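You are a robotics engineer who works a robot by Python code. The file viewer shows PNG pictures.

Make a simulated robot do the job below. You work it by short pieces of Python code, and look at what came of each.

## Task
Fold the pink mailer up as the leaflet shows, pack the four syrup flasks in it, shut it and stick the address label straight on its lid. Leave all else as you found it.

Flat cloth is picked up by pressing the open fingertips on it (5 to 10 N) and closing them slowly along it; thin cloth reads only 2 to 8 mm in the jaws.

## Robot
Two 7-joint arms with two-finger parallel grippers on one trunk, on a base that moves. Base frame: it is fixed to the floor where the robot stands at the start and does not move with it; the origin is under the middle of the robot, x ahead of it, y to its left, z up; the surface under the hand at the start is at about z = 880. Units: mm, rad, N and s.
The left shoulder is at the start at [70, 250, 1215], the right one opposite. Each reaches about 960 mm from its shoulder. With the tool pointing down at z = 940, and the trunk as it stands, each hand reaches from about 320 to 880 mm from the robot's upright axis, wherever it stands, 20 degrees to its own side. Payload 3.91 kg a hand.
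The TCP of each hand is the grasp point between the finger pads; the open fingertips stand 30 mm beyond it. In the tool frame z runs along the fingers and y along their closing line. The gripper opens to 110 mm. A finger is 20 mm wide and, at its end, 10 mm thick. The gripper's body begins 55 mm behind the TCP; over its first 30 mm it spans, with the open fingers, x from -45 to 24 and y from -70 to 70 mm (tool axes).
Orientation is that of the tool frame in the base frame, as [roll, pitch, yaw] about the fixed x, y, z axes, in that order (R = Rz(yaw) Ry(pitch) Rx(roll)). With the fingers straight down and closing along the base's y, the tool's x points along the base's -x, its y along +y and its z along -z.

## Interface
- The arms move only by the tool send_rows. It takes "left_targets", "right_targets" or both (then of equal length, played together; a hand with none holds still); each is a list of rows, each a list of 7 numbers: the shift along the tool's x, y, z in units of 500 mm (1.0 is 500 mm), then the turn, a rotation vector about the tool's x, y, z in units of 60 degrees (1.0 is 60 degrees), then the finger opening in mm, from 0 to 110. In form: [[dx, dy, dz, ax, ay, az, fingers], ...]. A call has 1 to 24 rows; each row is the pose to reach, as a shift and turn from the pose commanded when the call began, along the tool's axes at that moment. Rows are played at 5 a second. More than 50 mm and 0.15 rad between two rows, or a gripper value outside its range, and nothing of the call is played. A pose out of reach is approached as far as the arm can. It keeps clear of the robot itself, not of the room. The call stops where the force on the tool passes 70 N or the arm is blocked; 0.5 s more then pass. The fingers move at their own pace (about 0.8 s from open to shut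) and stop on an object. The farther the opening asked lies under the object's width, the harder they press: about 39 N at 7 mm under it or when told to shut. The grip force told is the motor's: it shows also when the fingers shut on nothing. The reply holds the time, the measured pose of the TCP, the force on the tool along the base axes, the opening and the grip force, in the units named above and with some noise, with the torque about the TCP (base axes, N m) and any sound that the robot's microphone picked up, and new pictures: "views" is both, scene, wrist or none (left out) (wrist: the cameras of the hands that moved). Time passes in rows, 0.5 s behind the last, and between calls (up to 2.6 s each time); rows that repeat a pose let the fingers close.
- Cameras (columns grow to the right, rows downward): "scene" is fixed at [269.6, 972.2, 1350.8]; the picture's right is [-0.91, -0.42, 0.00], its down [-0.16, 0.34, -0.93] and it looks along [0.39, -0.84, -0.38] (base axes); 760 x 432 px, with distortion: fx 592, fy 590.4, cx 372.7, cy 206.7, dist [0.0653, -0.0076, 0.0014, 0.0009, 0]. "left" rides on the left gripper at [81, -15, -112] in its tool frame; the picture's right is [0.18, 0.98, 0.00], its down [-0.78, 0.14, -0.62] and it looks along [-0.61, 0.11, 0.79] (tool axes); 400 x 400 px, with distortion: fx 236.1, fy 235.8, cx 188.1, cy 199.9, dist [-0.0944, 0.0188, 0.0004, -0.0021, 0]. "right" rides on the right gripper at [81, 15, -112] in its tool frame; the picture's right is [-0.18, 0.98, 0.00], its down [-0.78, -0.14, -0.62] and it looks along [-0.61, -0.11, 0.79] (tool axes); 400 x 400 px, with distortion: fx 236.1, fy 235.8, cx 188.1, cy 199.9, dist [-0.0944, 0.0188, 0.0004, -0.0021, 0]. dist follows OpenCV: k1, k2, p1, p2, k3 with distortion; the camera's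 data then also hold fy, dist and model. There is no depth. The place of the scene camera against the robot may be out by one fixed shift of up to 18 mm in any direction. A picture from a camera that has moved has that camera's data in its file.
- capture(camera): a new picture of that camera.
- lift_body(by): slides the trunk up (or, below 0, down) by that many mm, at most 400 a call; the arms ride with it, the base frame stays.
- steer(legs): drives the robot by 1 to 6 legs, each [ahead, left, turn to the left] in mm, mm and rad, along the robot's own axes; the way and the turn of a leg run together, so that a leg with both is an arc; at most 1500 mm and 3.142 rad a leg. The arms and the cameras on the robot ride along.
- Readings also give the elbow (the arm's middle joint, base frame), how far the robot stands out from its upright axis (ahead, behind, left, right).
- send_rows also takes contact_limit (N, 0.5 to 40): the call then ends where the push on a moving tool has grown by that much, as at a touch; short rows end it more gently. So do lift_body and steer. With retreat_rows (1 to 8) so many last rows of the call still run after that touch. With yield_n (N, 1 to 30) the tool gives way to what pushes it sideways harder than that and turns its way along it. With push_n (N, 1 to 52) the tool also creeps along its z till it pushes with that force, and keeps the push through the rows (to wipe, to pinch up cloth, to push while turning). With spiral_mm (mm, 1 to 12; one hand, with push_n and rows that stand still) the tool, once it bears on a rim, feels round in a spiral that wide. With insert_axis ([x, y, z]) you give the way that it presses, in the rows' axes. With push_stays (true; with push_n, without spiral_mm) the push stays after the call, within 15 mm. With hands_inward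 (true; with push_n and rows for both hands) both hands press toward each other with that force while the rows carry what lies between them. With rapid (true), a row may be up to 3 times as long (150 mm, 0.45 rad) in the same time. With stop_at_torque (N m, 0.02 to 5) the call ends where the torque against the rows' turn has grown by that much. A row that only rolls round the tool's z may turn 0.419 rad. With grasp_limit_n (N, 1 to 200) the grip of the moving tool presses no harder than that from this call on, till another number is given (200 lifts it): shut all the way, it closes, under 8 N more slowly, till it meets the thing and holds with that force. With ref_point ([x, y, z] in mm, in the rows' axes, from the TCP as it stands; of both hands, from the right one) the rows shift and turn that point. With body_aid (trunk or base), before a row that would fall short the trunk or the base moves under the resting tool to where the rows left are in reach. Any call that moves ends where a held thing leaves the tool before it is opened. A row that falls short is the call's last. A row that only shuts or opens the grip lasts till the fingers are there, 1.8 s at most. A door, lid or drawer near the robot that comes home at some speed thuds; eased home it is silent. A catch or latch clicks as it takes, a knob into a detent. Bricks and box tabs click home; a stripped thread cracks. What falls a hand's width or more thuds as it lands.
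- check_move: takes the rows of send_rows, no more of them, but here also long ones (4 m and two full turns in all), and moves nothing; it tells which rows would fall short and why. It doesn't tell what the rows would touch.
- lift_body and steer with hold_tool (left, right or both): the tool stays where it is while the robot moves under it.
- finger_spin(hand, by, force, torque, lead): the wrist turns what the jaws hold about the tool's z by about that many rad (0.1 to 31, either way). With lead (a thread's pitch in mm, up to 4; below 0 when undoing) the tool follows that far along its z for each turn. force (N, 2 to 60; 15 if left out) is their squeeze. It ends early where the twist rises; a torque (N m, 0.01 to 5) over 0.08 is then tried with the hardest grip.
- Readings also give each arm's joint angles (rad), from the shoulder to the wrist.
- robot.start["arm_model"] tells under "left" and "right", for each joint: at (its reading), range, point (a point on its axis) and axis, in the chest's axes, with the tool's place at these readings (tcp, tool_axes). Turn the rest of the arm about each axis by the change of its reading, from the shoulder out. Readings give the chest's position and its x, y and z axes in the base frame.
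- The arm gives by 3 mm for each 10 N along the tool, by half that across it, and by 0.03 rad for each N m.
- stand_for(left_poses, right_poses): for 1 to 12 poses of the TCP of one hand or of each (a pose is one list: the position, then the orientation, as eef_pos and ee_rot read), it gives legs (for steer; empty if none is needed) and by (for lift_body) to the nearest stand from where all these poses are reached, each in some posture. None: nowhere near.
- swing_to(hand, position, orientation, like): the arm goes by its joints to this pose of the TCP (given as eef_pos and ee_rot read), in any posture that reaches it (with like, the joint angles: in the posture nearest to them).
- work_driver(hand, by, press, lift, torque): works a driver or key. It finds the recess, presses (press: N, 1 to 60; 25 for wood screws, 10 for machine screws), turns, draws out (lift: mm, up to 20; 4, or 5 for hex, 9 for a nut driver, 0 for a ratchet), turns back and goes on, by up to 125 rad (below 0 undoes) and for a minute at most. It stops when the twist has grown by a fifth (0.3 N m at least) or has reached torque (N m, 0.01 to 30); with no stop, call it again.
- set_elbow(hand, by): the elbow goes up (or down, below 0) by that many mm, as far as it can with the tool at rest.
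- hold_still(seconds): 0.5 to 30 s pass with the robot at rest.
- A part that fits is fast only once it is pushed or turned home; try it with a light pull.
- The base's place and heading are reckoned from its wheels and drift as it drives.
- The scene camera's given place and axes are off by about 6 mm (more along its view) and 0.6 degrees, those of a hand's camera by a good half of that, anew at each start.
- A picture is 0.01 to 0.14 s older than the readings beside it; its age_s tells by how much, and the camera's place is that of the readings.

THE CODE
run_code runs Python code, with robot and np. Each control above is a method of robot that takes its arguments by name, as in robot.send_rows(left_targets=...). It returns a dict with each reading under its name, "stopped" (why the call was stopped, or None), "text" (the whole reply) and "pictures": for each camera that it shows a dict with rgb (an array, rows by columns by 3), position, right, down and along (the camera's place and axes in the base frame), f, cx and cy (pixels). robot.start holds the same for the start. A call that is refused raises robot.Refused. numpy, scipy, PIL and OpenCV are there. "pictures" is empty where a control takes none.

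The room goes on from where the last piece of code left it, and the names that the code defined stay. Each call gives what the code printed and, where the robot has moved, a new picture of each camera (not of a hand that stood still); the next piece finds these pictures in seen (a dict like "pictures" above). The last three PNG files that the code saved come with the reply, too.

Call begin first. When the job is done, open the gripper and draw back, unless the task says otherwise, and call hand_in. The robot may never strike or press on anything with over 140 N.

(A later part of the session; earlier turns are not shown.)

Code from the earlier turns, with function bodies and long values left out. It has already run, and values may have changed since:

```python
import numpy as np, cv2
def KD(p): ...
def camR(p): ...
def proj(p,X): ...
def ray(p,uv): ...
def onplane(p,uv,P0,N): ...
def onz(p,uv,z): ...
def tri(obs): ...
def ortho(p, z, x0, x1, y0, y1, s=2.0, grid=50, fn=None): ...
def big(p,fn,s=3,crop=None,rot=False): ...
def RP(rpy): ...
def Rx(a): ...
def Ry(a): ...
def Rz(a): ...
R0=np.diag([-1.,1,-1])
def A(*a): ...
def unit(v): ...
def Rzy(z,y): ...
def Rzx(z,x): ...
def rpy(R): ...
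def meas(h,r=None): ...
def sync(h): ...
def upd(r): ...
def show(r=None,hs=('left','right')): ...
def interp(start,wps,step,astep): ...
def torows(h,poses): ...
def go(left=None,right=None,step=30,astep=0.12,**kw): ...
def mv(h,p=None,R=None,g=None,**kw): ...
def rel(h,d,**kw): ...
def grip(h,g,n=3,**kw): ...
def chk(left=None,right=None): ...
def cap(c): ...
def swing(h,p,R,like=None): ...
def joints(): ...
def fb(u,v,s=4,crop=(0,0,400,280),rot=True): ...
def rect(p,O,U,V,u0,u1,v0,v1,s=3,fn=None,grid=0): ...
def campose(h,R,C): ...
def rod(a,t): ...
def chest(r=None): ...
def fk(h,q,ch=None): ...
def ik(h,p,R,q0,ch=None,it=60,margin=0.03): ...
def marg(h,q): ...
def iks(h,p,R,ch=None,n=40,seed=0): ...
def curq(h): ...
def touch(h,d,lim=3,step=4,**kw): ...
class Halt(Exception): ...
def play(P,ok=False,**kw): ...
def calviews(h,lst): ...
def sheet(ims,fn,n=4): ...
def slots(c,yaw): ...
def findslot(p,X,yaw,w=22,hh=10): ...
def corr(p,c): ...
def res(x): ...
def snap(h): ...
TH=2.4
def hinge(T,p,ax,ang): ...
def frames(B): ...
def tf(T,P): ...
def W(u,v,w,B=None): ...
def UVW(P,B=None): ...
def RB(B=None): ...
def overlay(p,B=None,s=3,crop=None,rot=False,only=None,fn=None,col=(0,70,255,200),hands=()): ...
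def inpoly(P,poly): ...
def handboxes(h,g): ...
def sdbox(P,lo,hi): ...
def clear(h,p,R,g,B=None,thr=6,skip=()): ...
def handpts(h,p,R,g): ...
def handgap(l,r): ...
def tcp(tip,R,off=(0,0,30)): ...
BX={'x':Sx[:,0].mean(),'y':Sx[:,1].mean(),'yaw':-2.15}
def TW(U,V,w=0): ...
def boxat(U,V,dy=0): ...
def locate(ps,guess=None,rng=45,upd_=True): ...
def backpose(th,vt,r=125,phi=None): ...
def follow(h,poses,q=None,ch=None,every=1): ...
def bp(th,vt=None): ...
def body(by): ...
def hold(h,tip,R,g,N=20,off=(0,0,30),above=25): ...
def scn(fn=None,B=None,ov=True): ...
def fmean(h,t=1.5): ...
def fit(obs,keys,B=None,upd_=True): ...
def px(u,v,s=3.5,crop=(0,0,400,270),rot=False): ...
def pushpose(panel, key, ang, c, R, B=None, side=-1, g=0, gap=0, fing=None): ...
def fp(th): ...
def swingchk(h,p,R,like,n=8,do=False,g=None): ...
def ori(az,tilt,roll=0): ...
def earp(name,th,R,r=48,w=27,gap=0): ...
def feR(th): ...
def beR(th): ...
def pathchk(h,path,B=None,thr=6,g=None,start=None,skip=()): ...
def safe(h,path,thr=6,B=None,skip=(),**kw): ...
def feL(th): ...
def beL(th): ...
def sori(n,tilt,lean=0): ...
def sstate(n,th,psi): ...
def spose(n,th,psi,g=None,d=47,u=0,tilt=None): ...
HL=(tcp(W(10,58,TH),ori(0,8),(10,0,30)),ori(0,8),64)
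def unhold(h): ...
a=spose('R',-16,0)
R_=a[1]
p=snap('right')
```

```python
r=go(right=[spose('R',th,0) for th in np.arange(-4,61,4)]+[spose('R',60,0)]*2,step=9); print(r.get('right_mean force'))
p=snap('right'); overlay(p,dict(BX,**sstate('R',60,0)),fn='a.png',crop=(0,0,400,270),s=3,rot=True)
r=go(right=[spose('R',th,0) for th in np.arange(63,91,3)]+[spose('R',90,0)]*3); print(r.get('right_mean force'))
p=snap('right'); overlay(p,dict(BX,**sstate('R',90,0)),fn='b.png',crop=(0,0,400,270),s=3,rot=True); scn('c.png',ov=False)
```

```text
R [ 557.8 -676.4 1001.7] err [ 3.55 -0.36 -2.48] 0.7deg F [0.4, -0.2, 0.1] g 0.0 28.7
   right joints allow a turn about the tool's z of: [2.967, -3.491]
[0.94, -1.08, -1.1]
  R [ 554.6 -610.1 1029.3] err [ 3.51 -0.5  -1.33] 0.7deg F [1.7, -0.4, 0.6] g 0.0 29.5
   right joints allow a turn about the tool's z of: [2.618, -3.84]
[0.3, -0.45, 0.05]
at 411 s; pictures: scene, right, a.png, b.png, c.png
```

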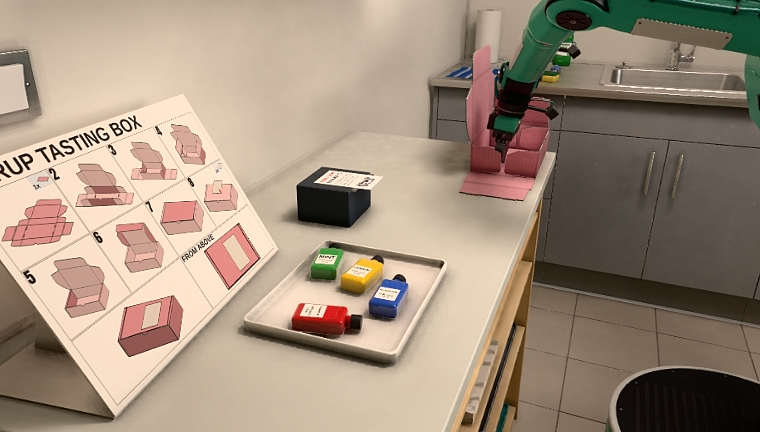

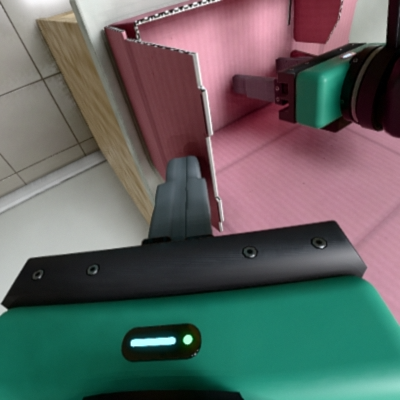

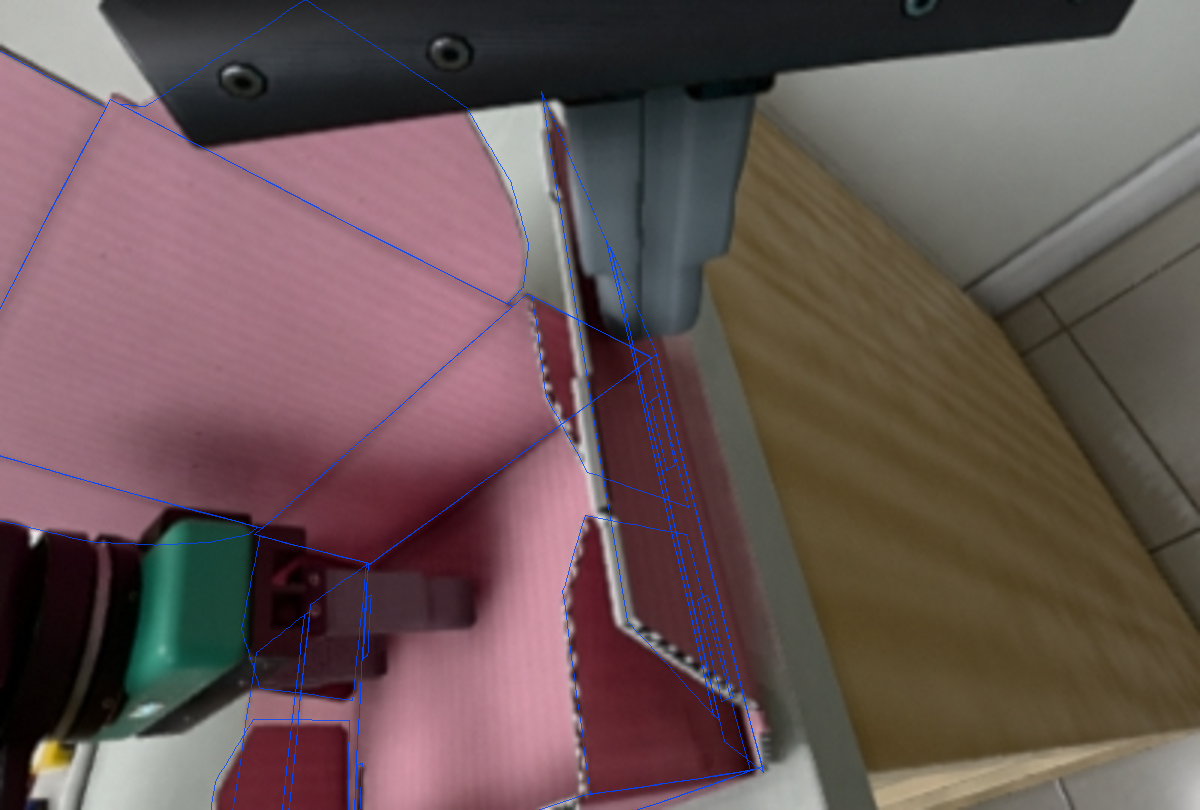

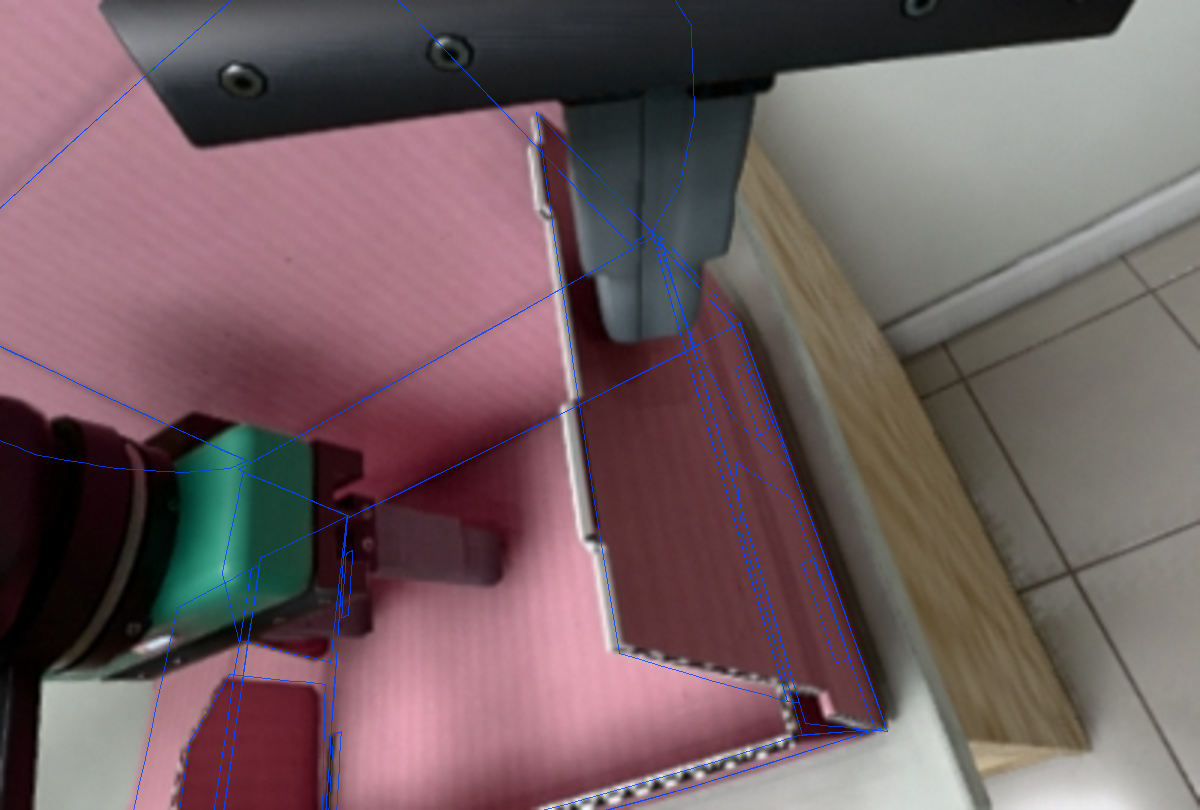

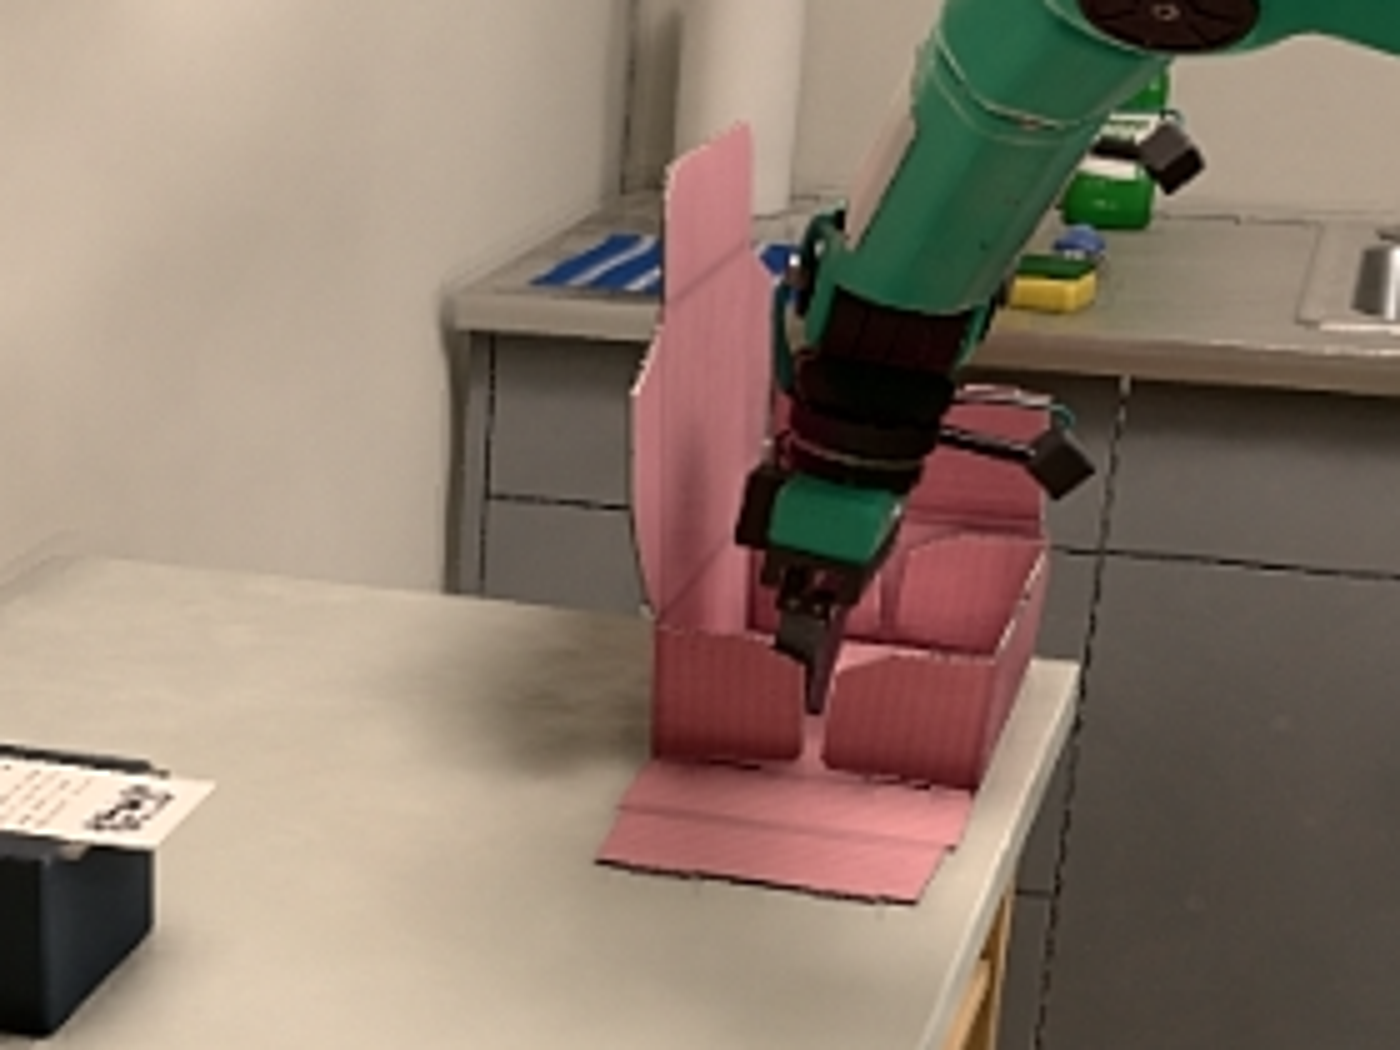

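```python
r=go(right=[spose('R',90,ps) for ps in np.arange(4,49,4)]+[spose('R',90,48)]*2); print(r.get('right_mean force'))
p=snap('right'); overlay(p,dict(BX,**sstate('R',90,48)),fn='a.png',crop=(0,0,400,270),s=3,rot=True)
r=go(right=[spose('R',90,ps) for ps in np.arange(52,89,4)]+[spose('R',90,88)]*3); print(r.get('right_mean force'))
p=snap('right'); overlay(p,dict(BX,**sstate('R',90,88)),fn='b.png',crop=(0,0,400,270),s=3,rot=True); scn('c.png',ov=False)
```

```text
R [ 554.7 -582.4 1018.9] err [ 3.54 -0.16  0.35] 0.5deg F [0.5, -0.1, 1.8] g 51.1 0.2
   right joints allow a turn about the tool's z of: [1.92, -4.014]
[0.09, -0.23, 3.0]
  R [ 554.9 -587.   988.1] err [ 3.08 -0.76 -0.47] 0.5deg F [0.6, -0.4, 2.7] g 99.9 0.2
   right joints allow a turn about the tool's z of: [1.92, -4.014]
[0.51, 1.0, 2.28]
at 418 s; pictures: scene, right, a.png, b.png, c.png
```

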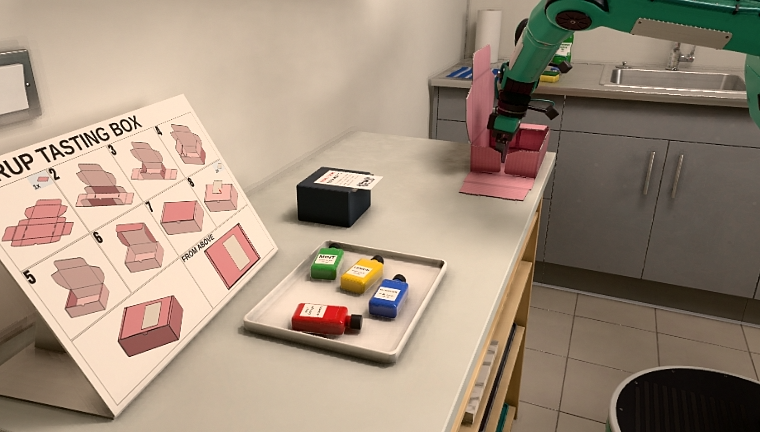

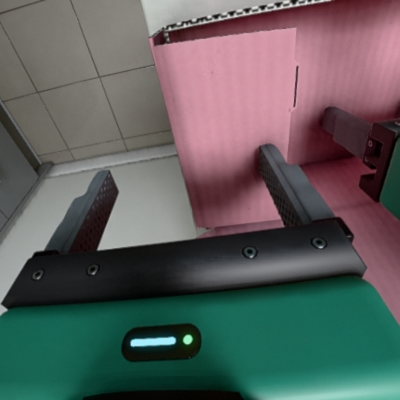

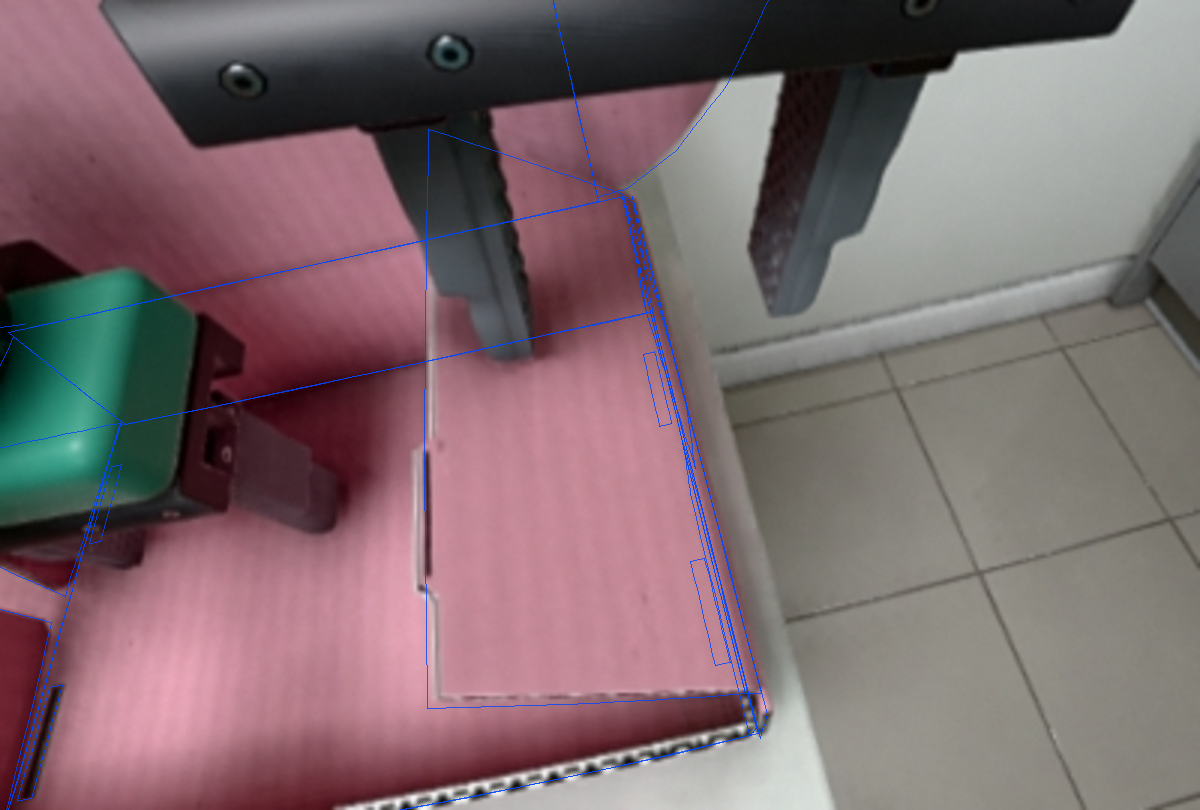

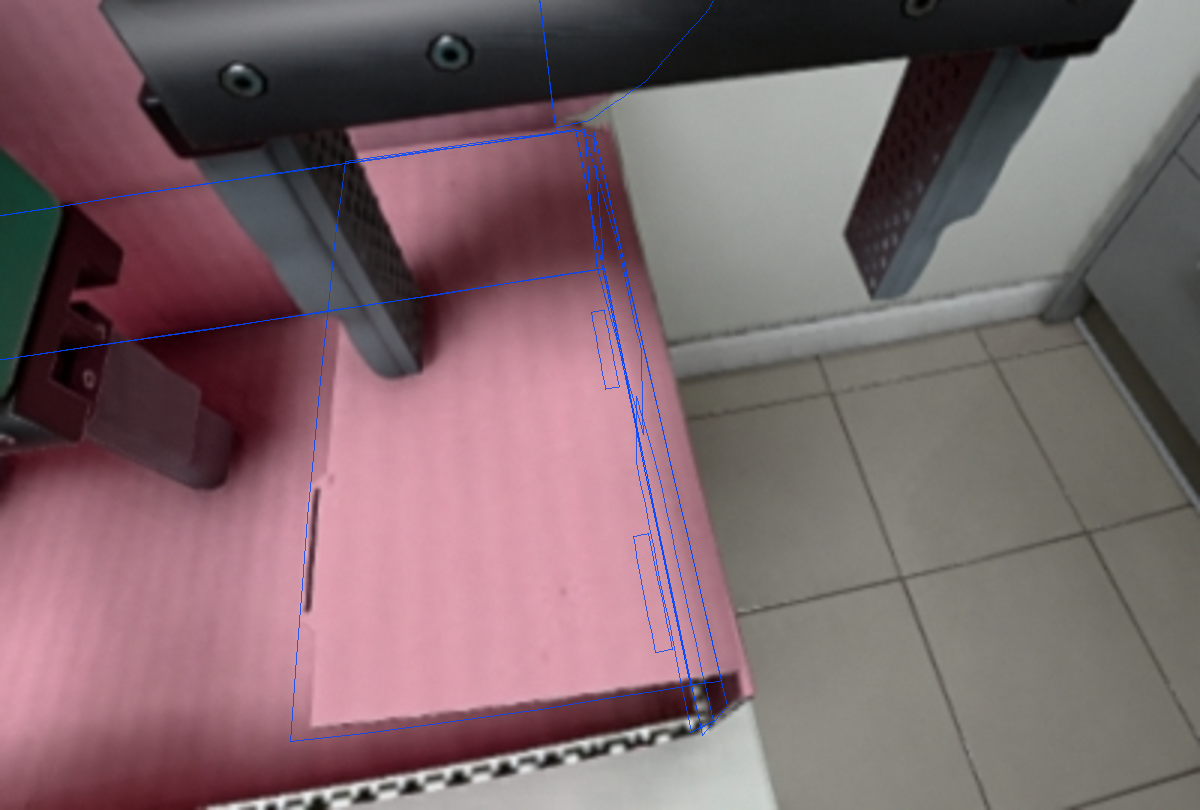

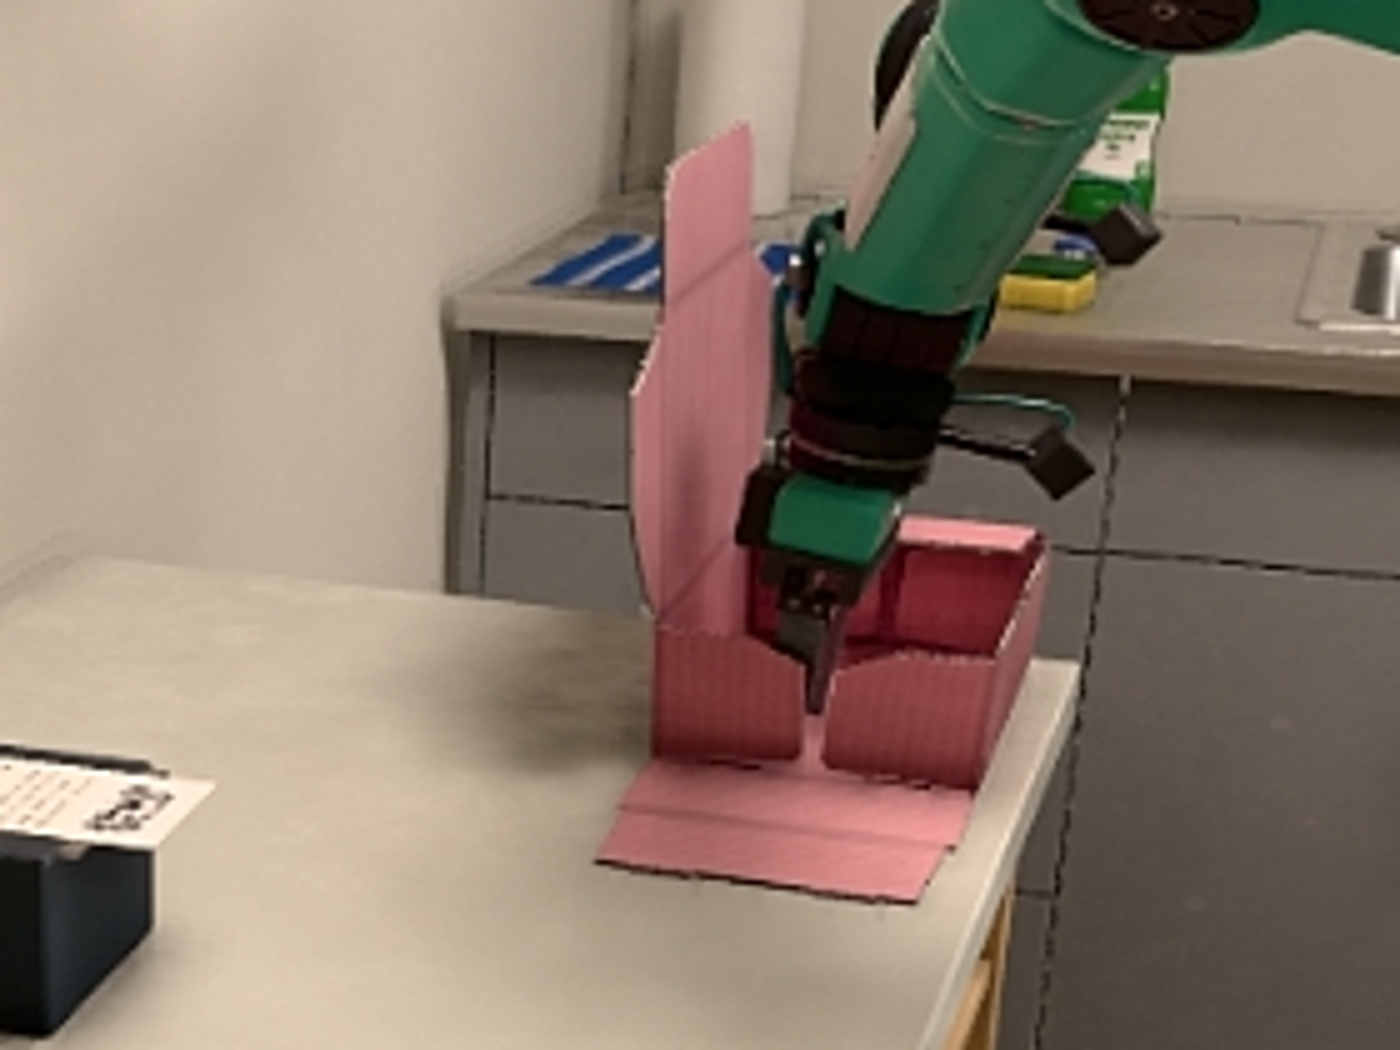

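```python
def pin(n,vi,w,vo,u=0):
    s_=1 if n=='L' else -1; R=sori(n,0,2)
    return tcp(W(u,s_*(vi+vo)/2,w),R),R,vo-vi
sync('right')
r=go(right=[pin('R',68,70,166),pin('R',68,63,166),pin('R',68,57,160),(*pin('R',68,55,119),8),pin('R',69,50,119),pin('R',72,44,119),pin('R',76,39,119),pin('R',76,39,119),pin('R',76,39,119)]); print(r.get('right_mean force'))
p=snap('right'); overlay(p,dict(BX,**sstate('R',90,135)),fn='a.png',crop=(0,0,400,270),s=3,rot=True); scn('c.png',ov=False); show()
```

```text
R [ 552.  -564.5  951.8] err [0.34 1.09 2.62] 0.2deg F [-0.9, 0.7, 2.6] g 43.4 0.1
   right joints allow a turn about the tool's z of: [1.92, -4.014]
[-0.14, 0.68, 2.65]
  L [ 559.3 -411.9  914.5] err [-0.1  0.9 -0.4] 0.0deg F [-0.3, 1.1, 23.7] g 64.1 0.1
  R [ 552.  -564.5  951.8] err [0.34 1.09 2.62] 0.2deg F [-0.7, -0.2, 2.5] g 43.4 0.4
at 422 s; pictures: scene, right, a.png, c.png
```

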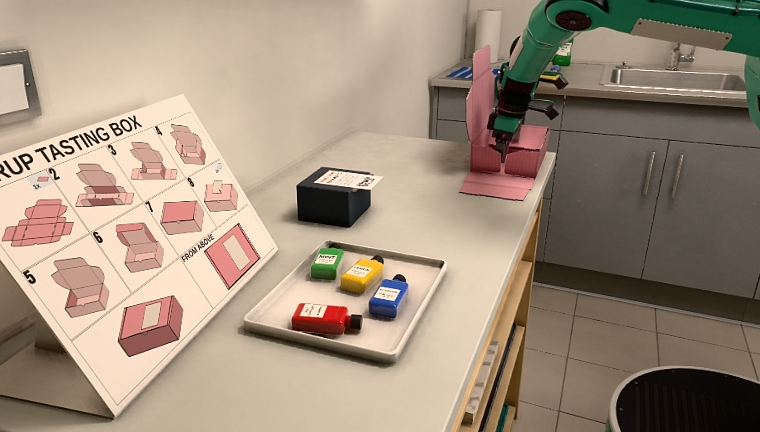

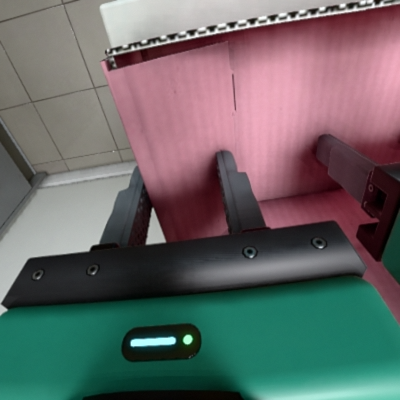

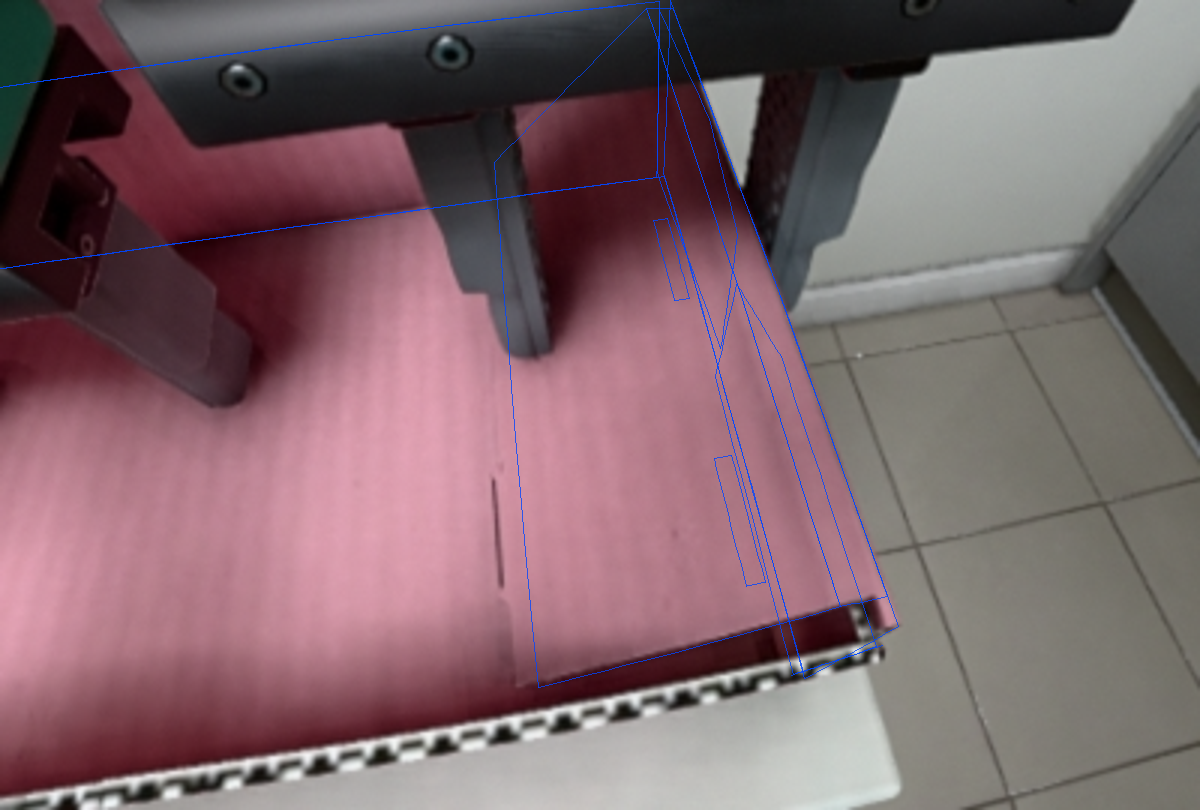

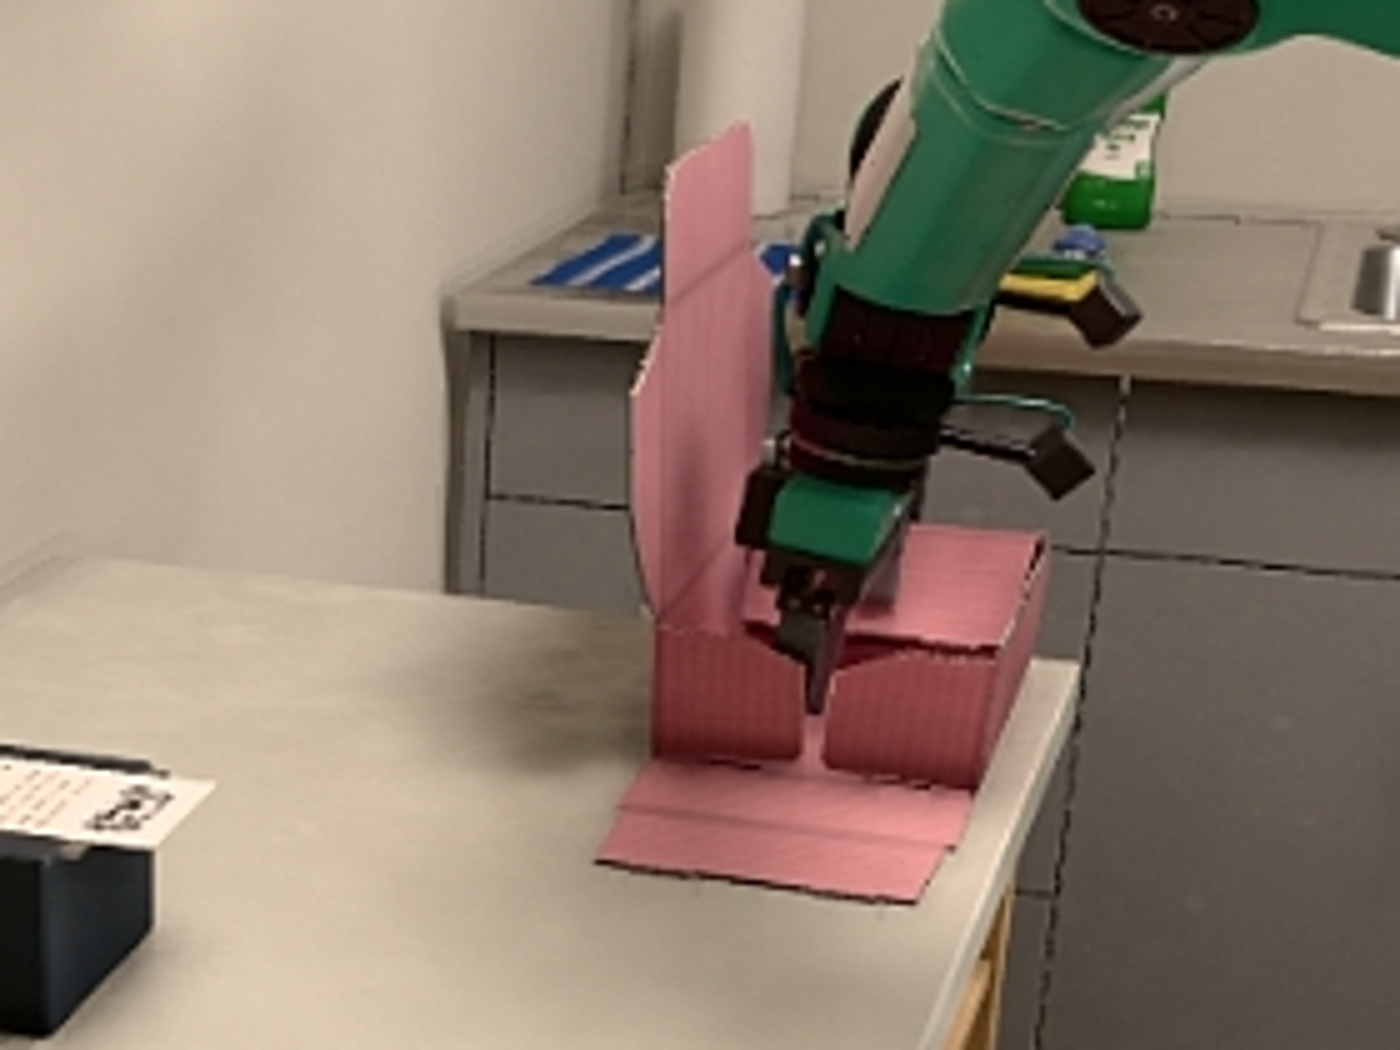

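```python
for vi,w in((82,32),(89,27),(95,24),(100,22),(104,21),(108,21)):
    r=go(right=[pin('R',vi,w,118.5)]*3); print(vi,r.get('right_mean force'))
    if 'click' in r['text']: print(r['text'])
p=snap('right'); overlay(p,dict(BX,**sstate('R',90,180)),fn='a.png',crop=(0,0,400,270),s=3,rot=True); scn('c.png',ov=False); show()
```

```text
R [ 553.2 -567.4  942.9] err [1.38 0.93 0.72] 0.3deg F [-1.2, 2.2, 2.3] g 36.3 0.7
   right joints allow a turn about the tool's z of: [1.92, -4.014]
82 [-0.65, 1.85, 2.59]
  R [ 552.8 -571.2  937.6] err [0.77 0.62 0.42] 0.3deg F [0.2, 0.5, 1.6] g 29.9 1.1
   right joints allow a turn about the tool's z of: [1.92, -4.014]
89 [0.16, 1.37, 2.42]
  R [ 552.5 -573.8  932.8] err [ 0.3   1.02 -1.38] 0.3deg F [2.1, -1.6, 1.3] g 24.8 4.4
  STOP stopped in row 3 (right hand): the held thing left the tool; the commanded pose is now the measured one
   right joints allow a turn about the tool's z of: [1.92, -4.014] | stopped in row 3 (right hand): the held thing left the tool; the commanded pose is now the measured one
Traceback (most recent call last):
  File "code50", line 2, in <module>
    r=go(right=[pin('R',vi,w,118.5)]*3); print(vi,r.get('right_mean force'))
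  File "code13", line 5, in play
    if r['bad'] and not (ok or ('contact_limit' in kw and r['stopped'] and 'changed by as much' in r['stopped'] and ok is not None)): raise Halt(r['stopped'] or 'short')
                                                                                                                                      ^^^^^^^^^^^^^^^^^^^^^^^^^^^^^^^^^^^
Halt: stopped in row 3 (right hand): the held thing left the tool; the commanded pose is now the measured one
at 425 s; pictures: scene, right
```

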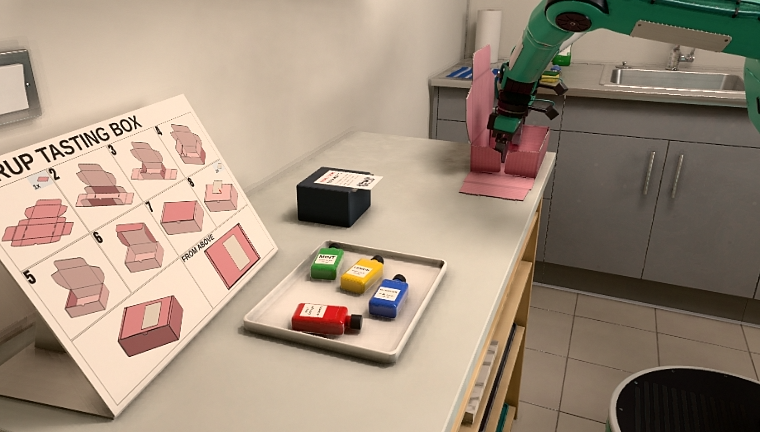

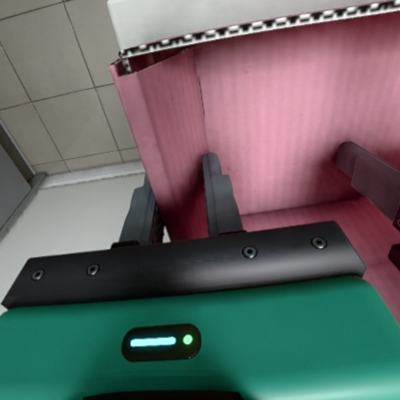

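```python
for vi,w in((100,22),(104,21),(108,21)):
    r=go(right=[pin('R',vi,w,118.5)]*4,ok=True); print(vi,r.get('right_mean force'))
p=snap('right'); overlay(p,dict(BX,**sstate('R',90,180)),fn='a.png',crop=(0,0,400,270),s=3,rot=True); scn('c.png',ov=False); show()
```

```text
R [ 552.4 -575.8  934.5] err [0.06 1.52 2.32] 0.7deg F [2.4, 3.1, 2.5] g 20.4 11.8
   right joints allow a turn about the tool's z of: [1.92, -4.014]
100 [3.05, 2.48, 2.35]
  R [ 552.1 -577.6  935.6] err [-0.36  1.71  4.42] 1.0deg F [2.2, 5.5, 6.3] g 17.6 15.7
   right joints allow a turn about the tool's z of: [1.92, -4.014]
104 [2.15, 4.9, 5.3]
  R [ 551.8 -578.5  935.8] err [-0.78  2.81  4.62] 0.7deg F [2.4, 3.6, 5.5] g 12.7 13.8
   right joints allow a turn about the tool's z of: [1.92, -4.014]
108 [2.59, 4.22, 6.83]
  L [ 559.2 -411.9  914.5] err [-0.2  0.9 -0.4] 0.1deg F [0.6, 0.0, 25.4] g 64.1 0.1
  R [ 551.8 -578.5  935.8] err [-0.78  2.81  4.62] 0.7deg F [3.5, 4.4, 6.3] g 12.6 13.3
at 429 s; pictures: scene, right, a.png, c.png
```

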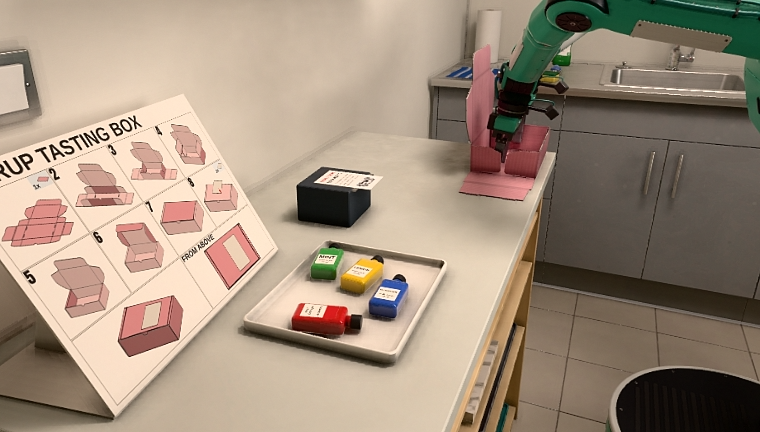

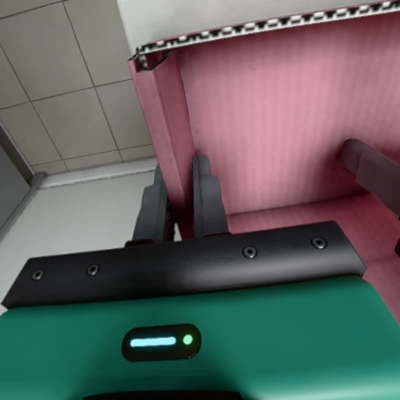

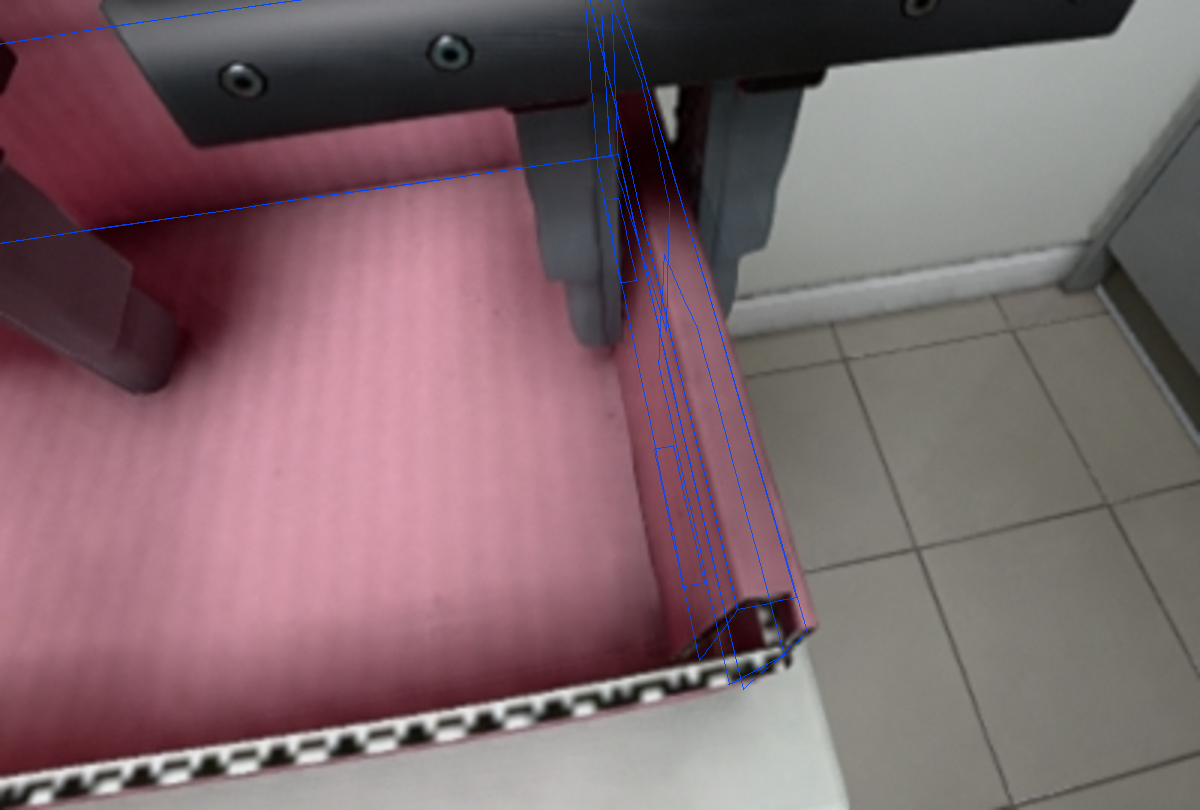

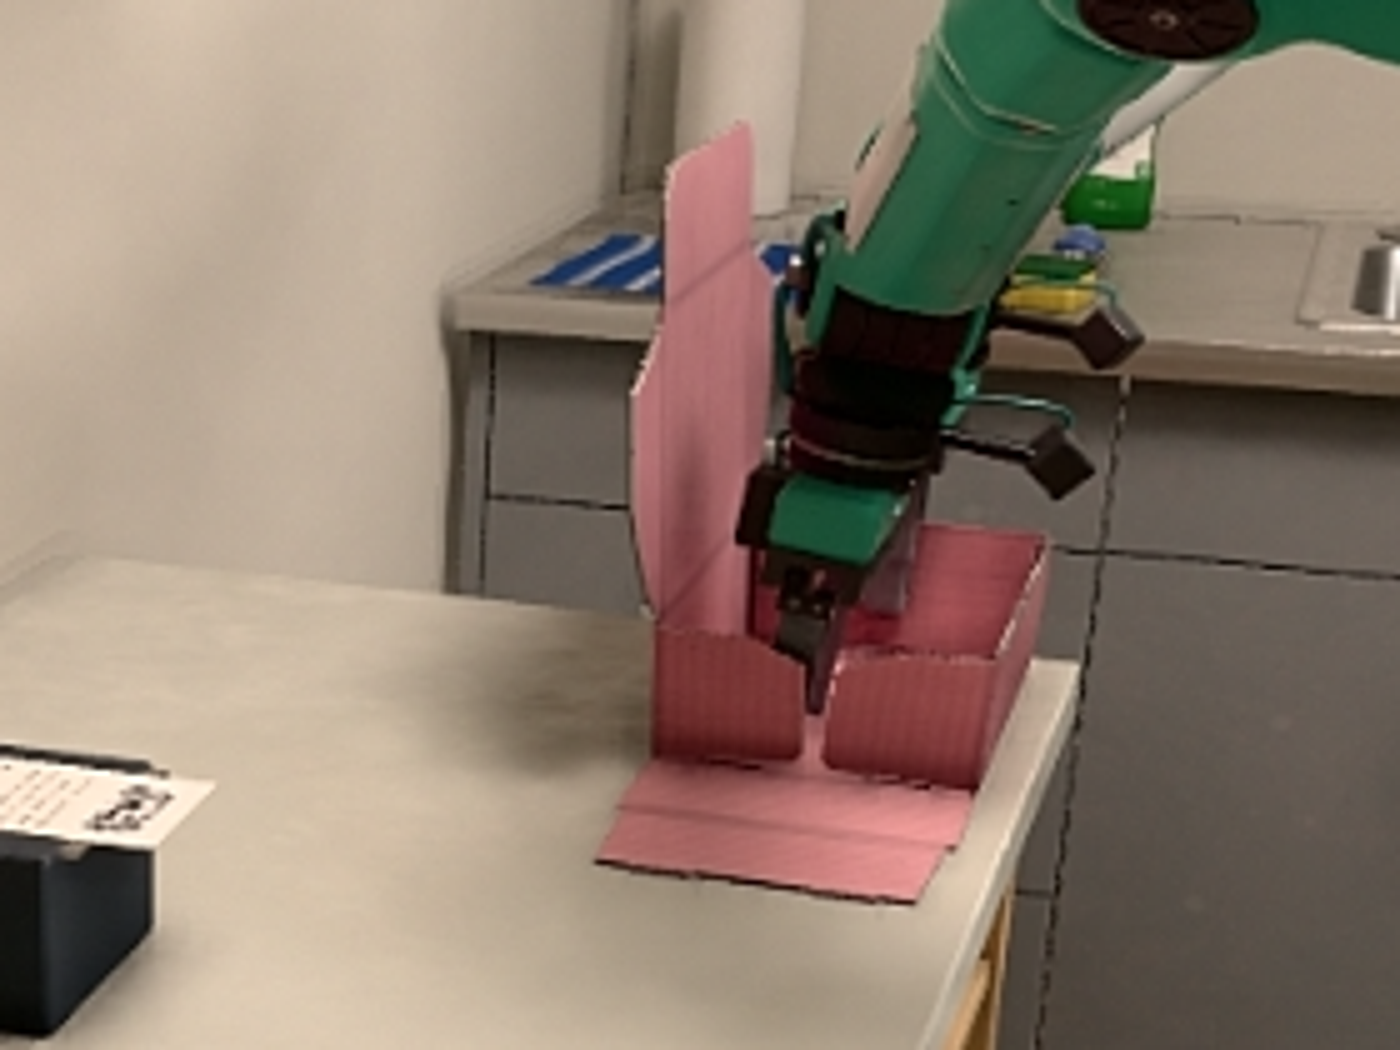

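```python
r=go(right=[pin('R',110,22,117)]*5,ok=True); print(r['text'])
p=snap('right'); overlay(p,dict(BX,**sstate('R',90,180)),fn='a.png',crop=(0,0,400,270),s=3,rot=True); show()
```

```text
R [ 553.6 -581.5  936.2] err [1.01 0.06 4.02] 0.6deg F [2.4, 3.1, 6.7] g 9.3 13.2
   right joints allow a turn about the tool's z of: [1.92, -4.014]
time_s: 429.7
left_eef_pos: [559.2, -411.9, 914.5]
left_ee_rot: [3.141, 0.139, -3.09]
left_ft_force: [0.0, -0.5, 25.2]
left_mean force: [0.11, -0.43, 24.62]
left_still pressing with: 25
left_moment: [0.11, 0.1, 0.02]
left_grip_width: 64.1
left_finger_force: 0.1
left_joint angles: [1.78, 0.143, -2.189, 1.501, 1.7, -0.972, 1.309]
left_elbow: [389.1, -131.3, 1292.6]
right_eef_pos: [553.6, -581.5, 936.2]
right_ee_rot: [3.134, 0.043, -3.082]
right_ft_force: [2.4, 3.1, 6.7]
right_mean force: [2.77, 3.97, 6.13]
right_moment: [0.22, -0.25, -0.01]
right_grip_width: 9.3
right_finger_force: 13.2
right_joint angles: [1.709, 0.593, -2.011, 1.689, 1.611, -1.171, 1.047]
right_elbow: [366.5, -877.6, 1262.5]
right joints allow a turn about the tool's z of: [1.92, -4.014]
trunk travel left (down, up): [-657.0, 283.0]
robot x, y, heading: [-63.8, -437.4, 0.042]
stands out: [658.0, 290.0, 370.0, 542.0]
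chest position: [-58.5, -438.9, 1221.4]
chest axes: [[0.9992, 0.0398, -0.002], [-0.0398, 0.9992, 0.0002], [0.002, -0.0001, 1.0]]
  L [ 559.2 -412.   914.5] err [-0.2  0.8 -0.4] 0.1deg F [0.8, -0.9, 24.5] g 64.1 0.0
  R [ 553.6 -581.5  936.2] err [1.01 0.06 4.02] 0.6deg F [2.4, 3.0, 6.4] g 9.3 12.7
at 430 s; pictures: scene, a.png
```

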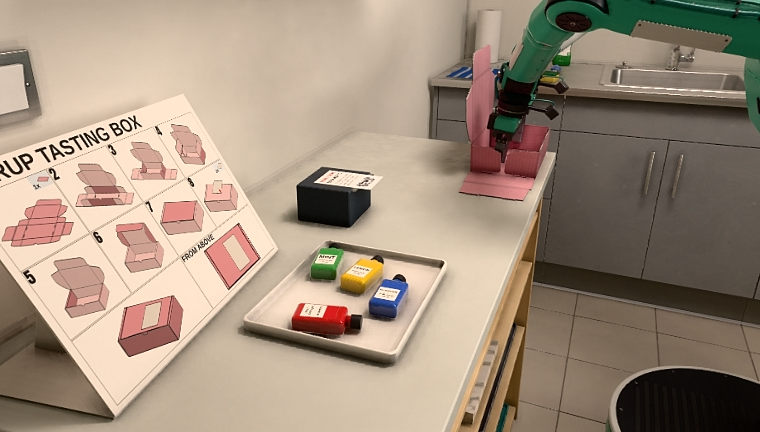

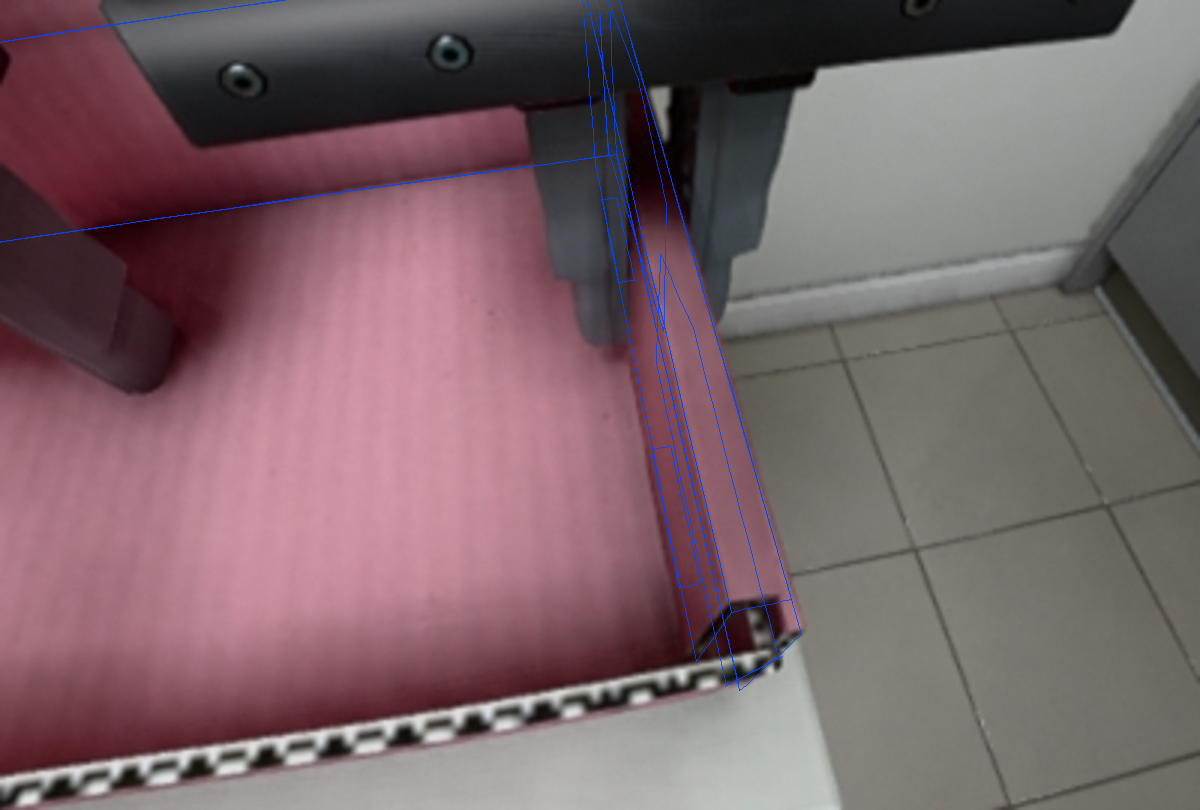

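```python
r=go(right=[pin('R',111.7,22,115.3)]*5,ok=True)
p=snap('right'); overlay(p,dict(BX,**sstate('R',90,180)),fn='a.png',crop=(0,0,400,270),s=3,rot=True); show()
```

```text
R [ 553.6 -581.6  936.1] err [ 1.01 -0.04  3.92] 0.5deg F [-0.1, 1.3, 6.7] g 8.9 24.0
   right joints allow a turn about the tool's z of: [1.92, -4.014]
  L [ 559.2 -412.   914.5] err [-0.2  0.8 -0.4] 0.2deg F [0.1, -0.3, 24.6] g 64.1 0.1
  R [ 553.6 -581.6  936.1] err [ 1.01 -0.04  3.92] 0.4deg F [-0.9, 2.8, 6.1] g 9.0 23.5
at 432 s; pictures: scene, a.png
```

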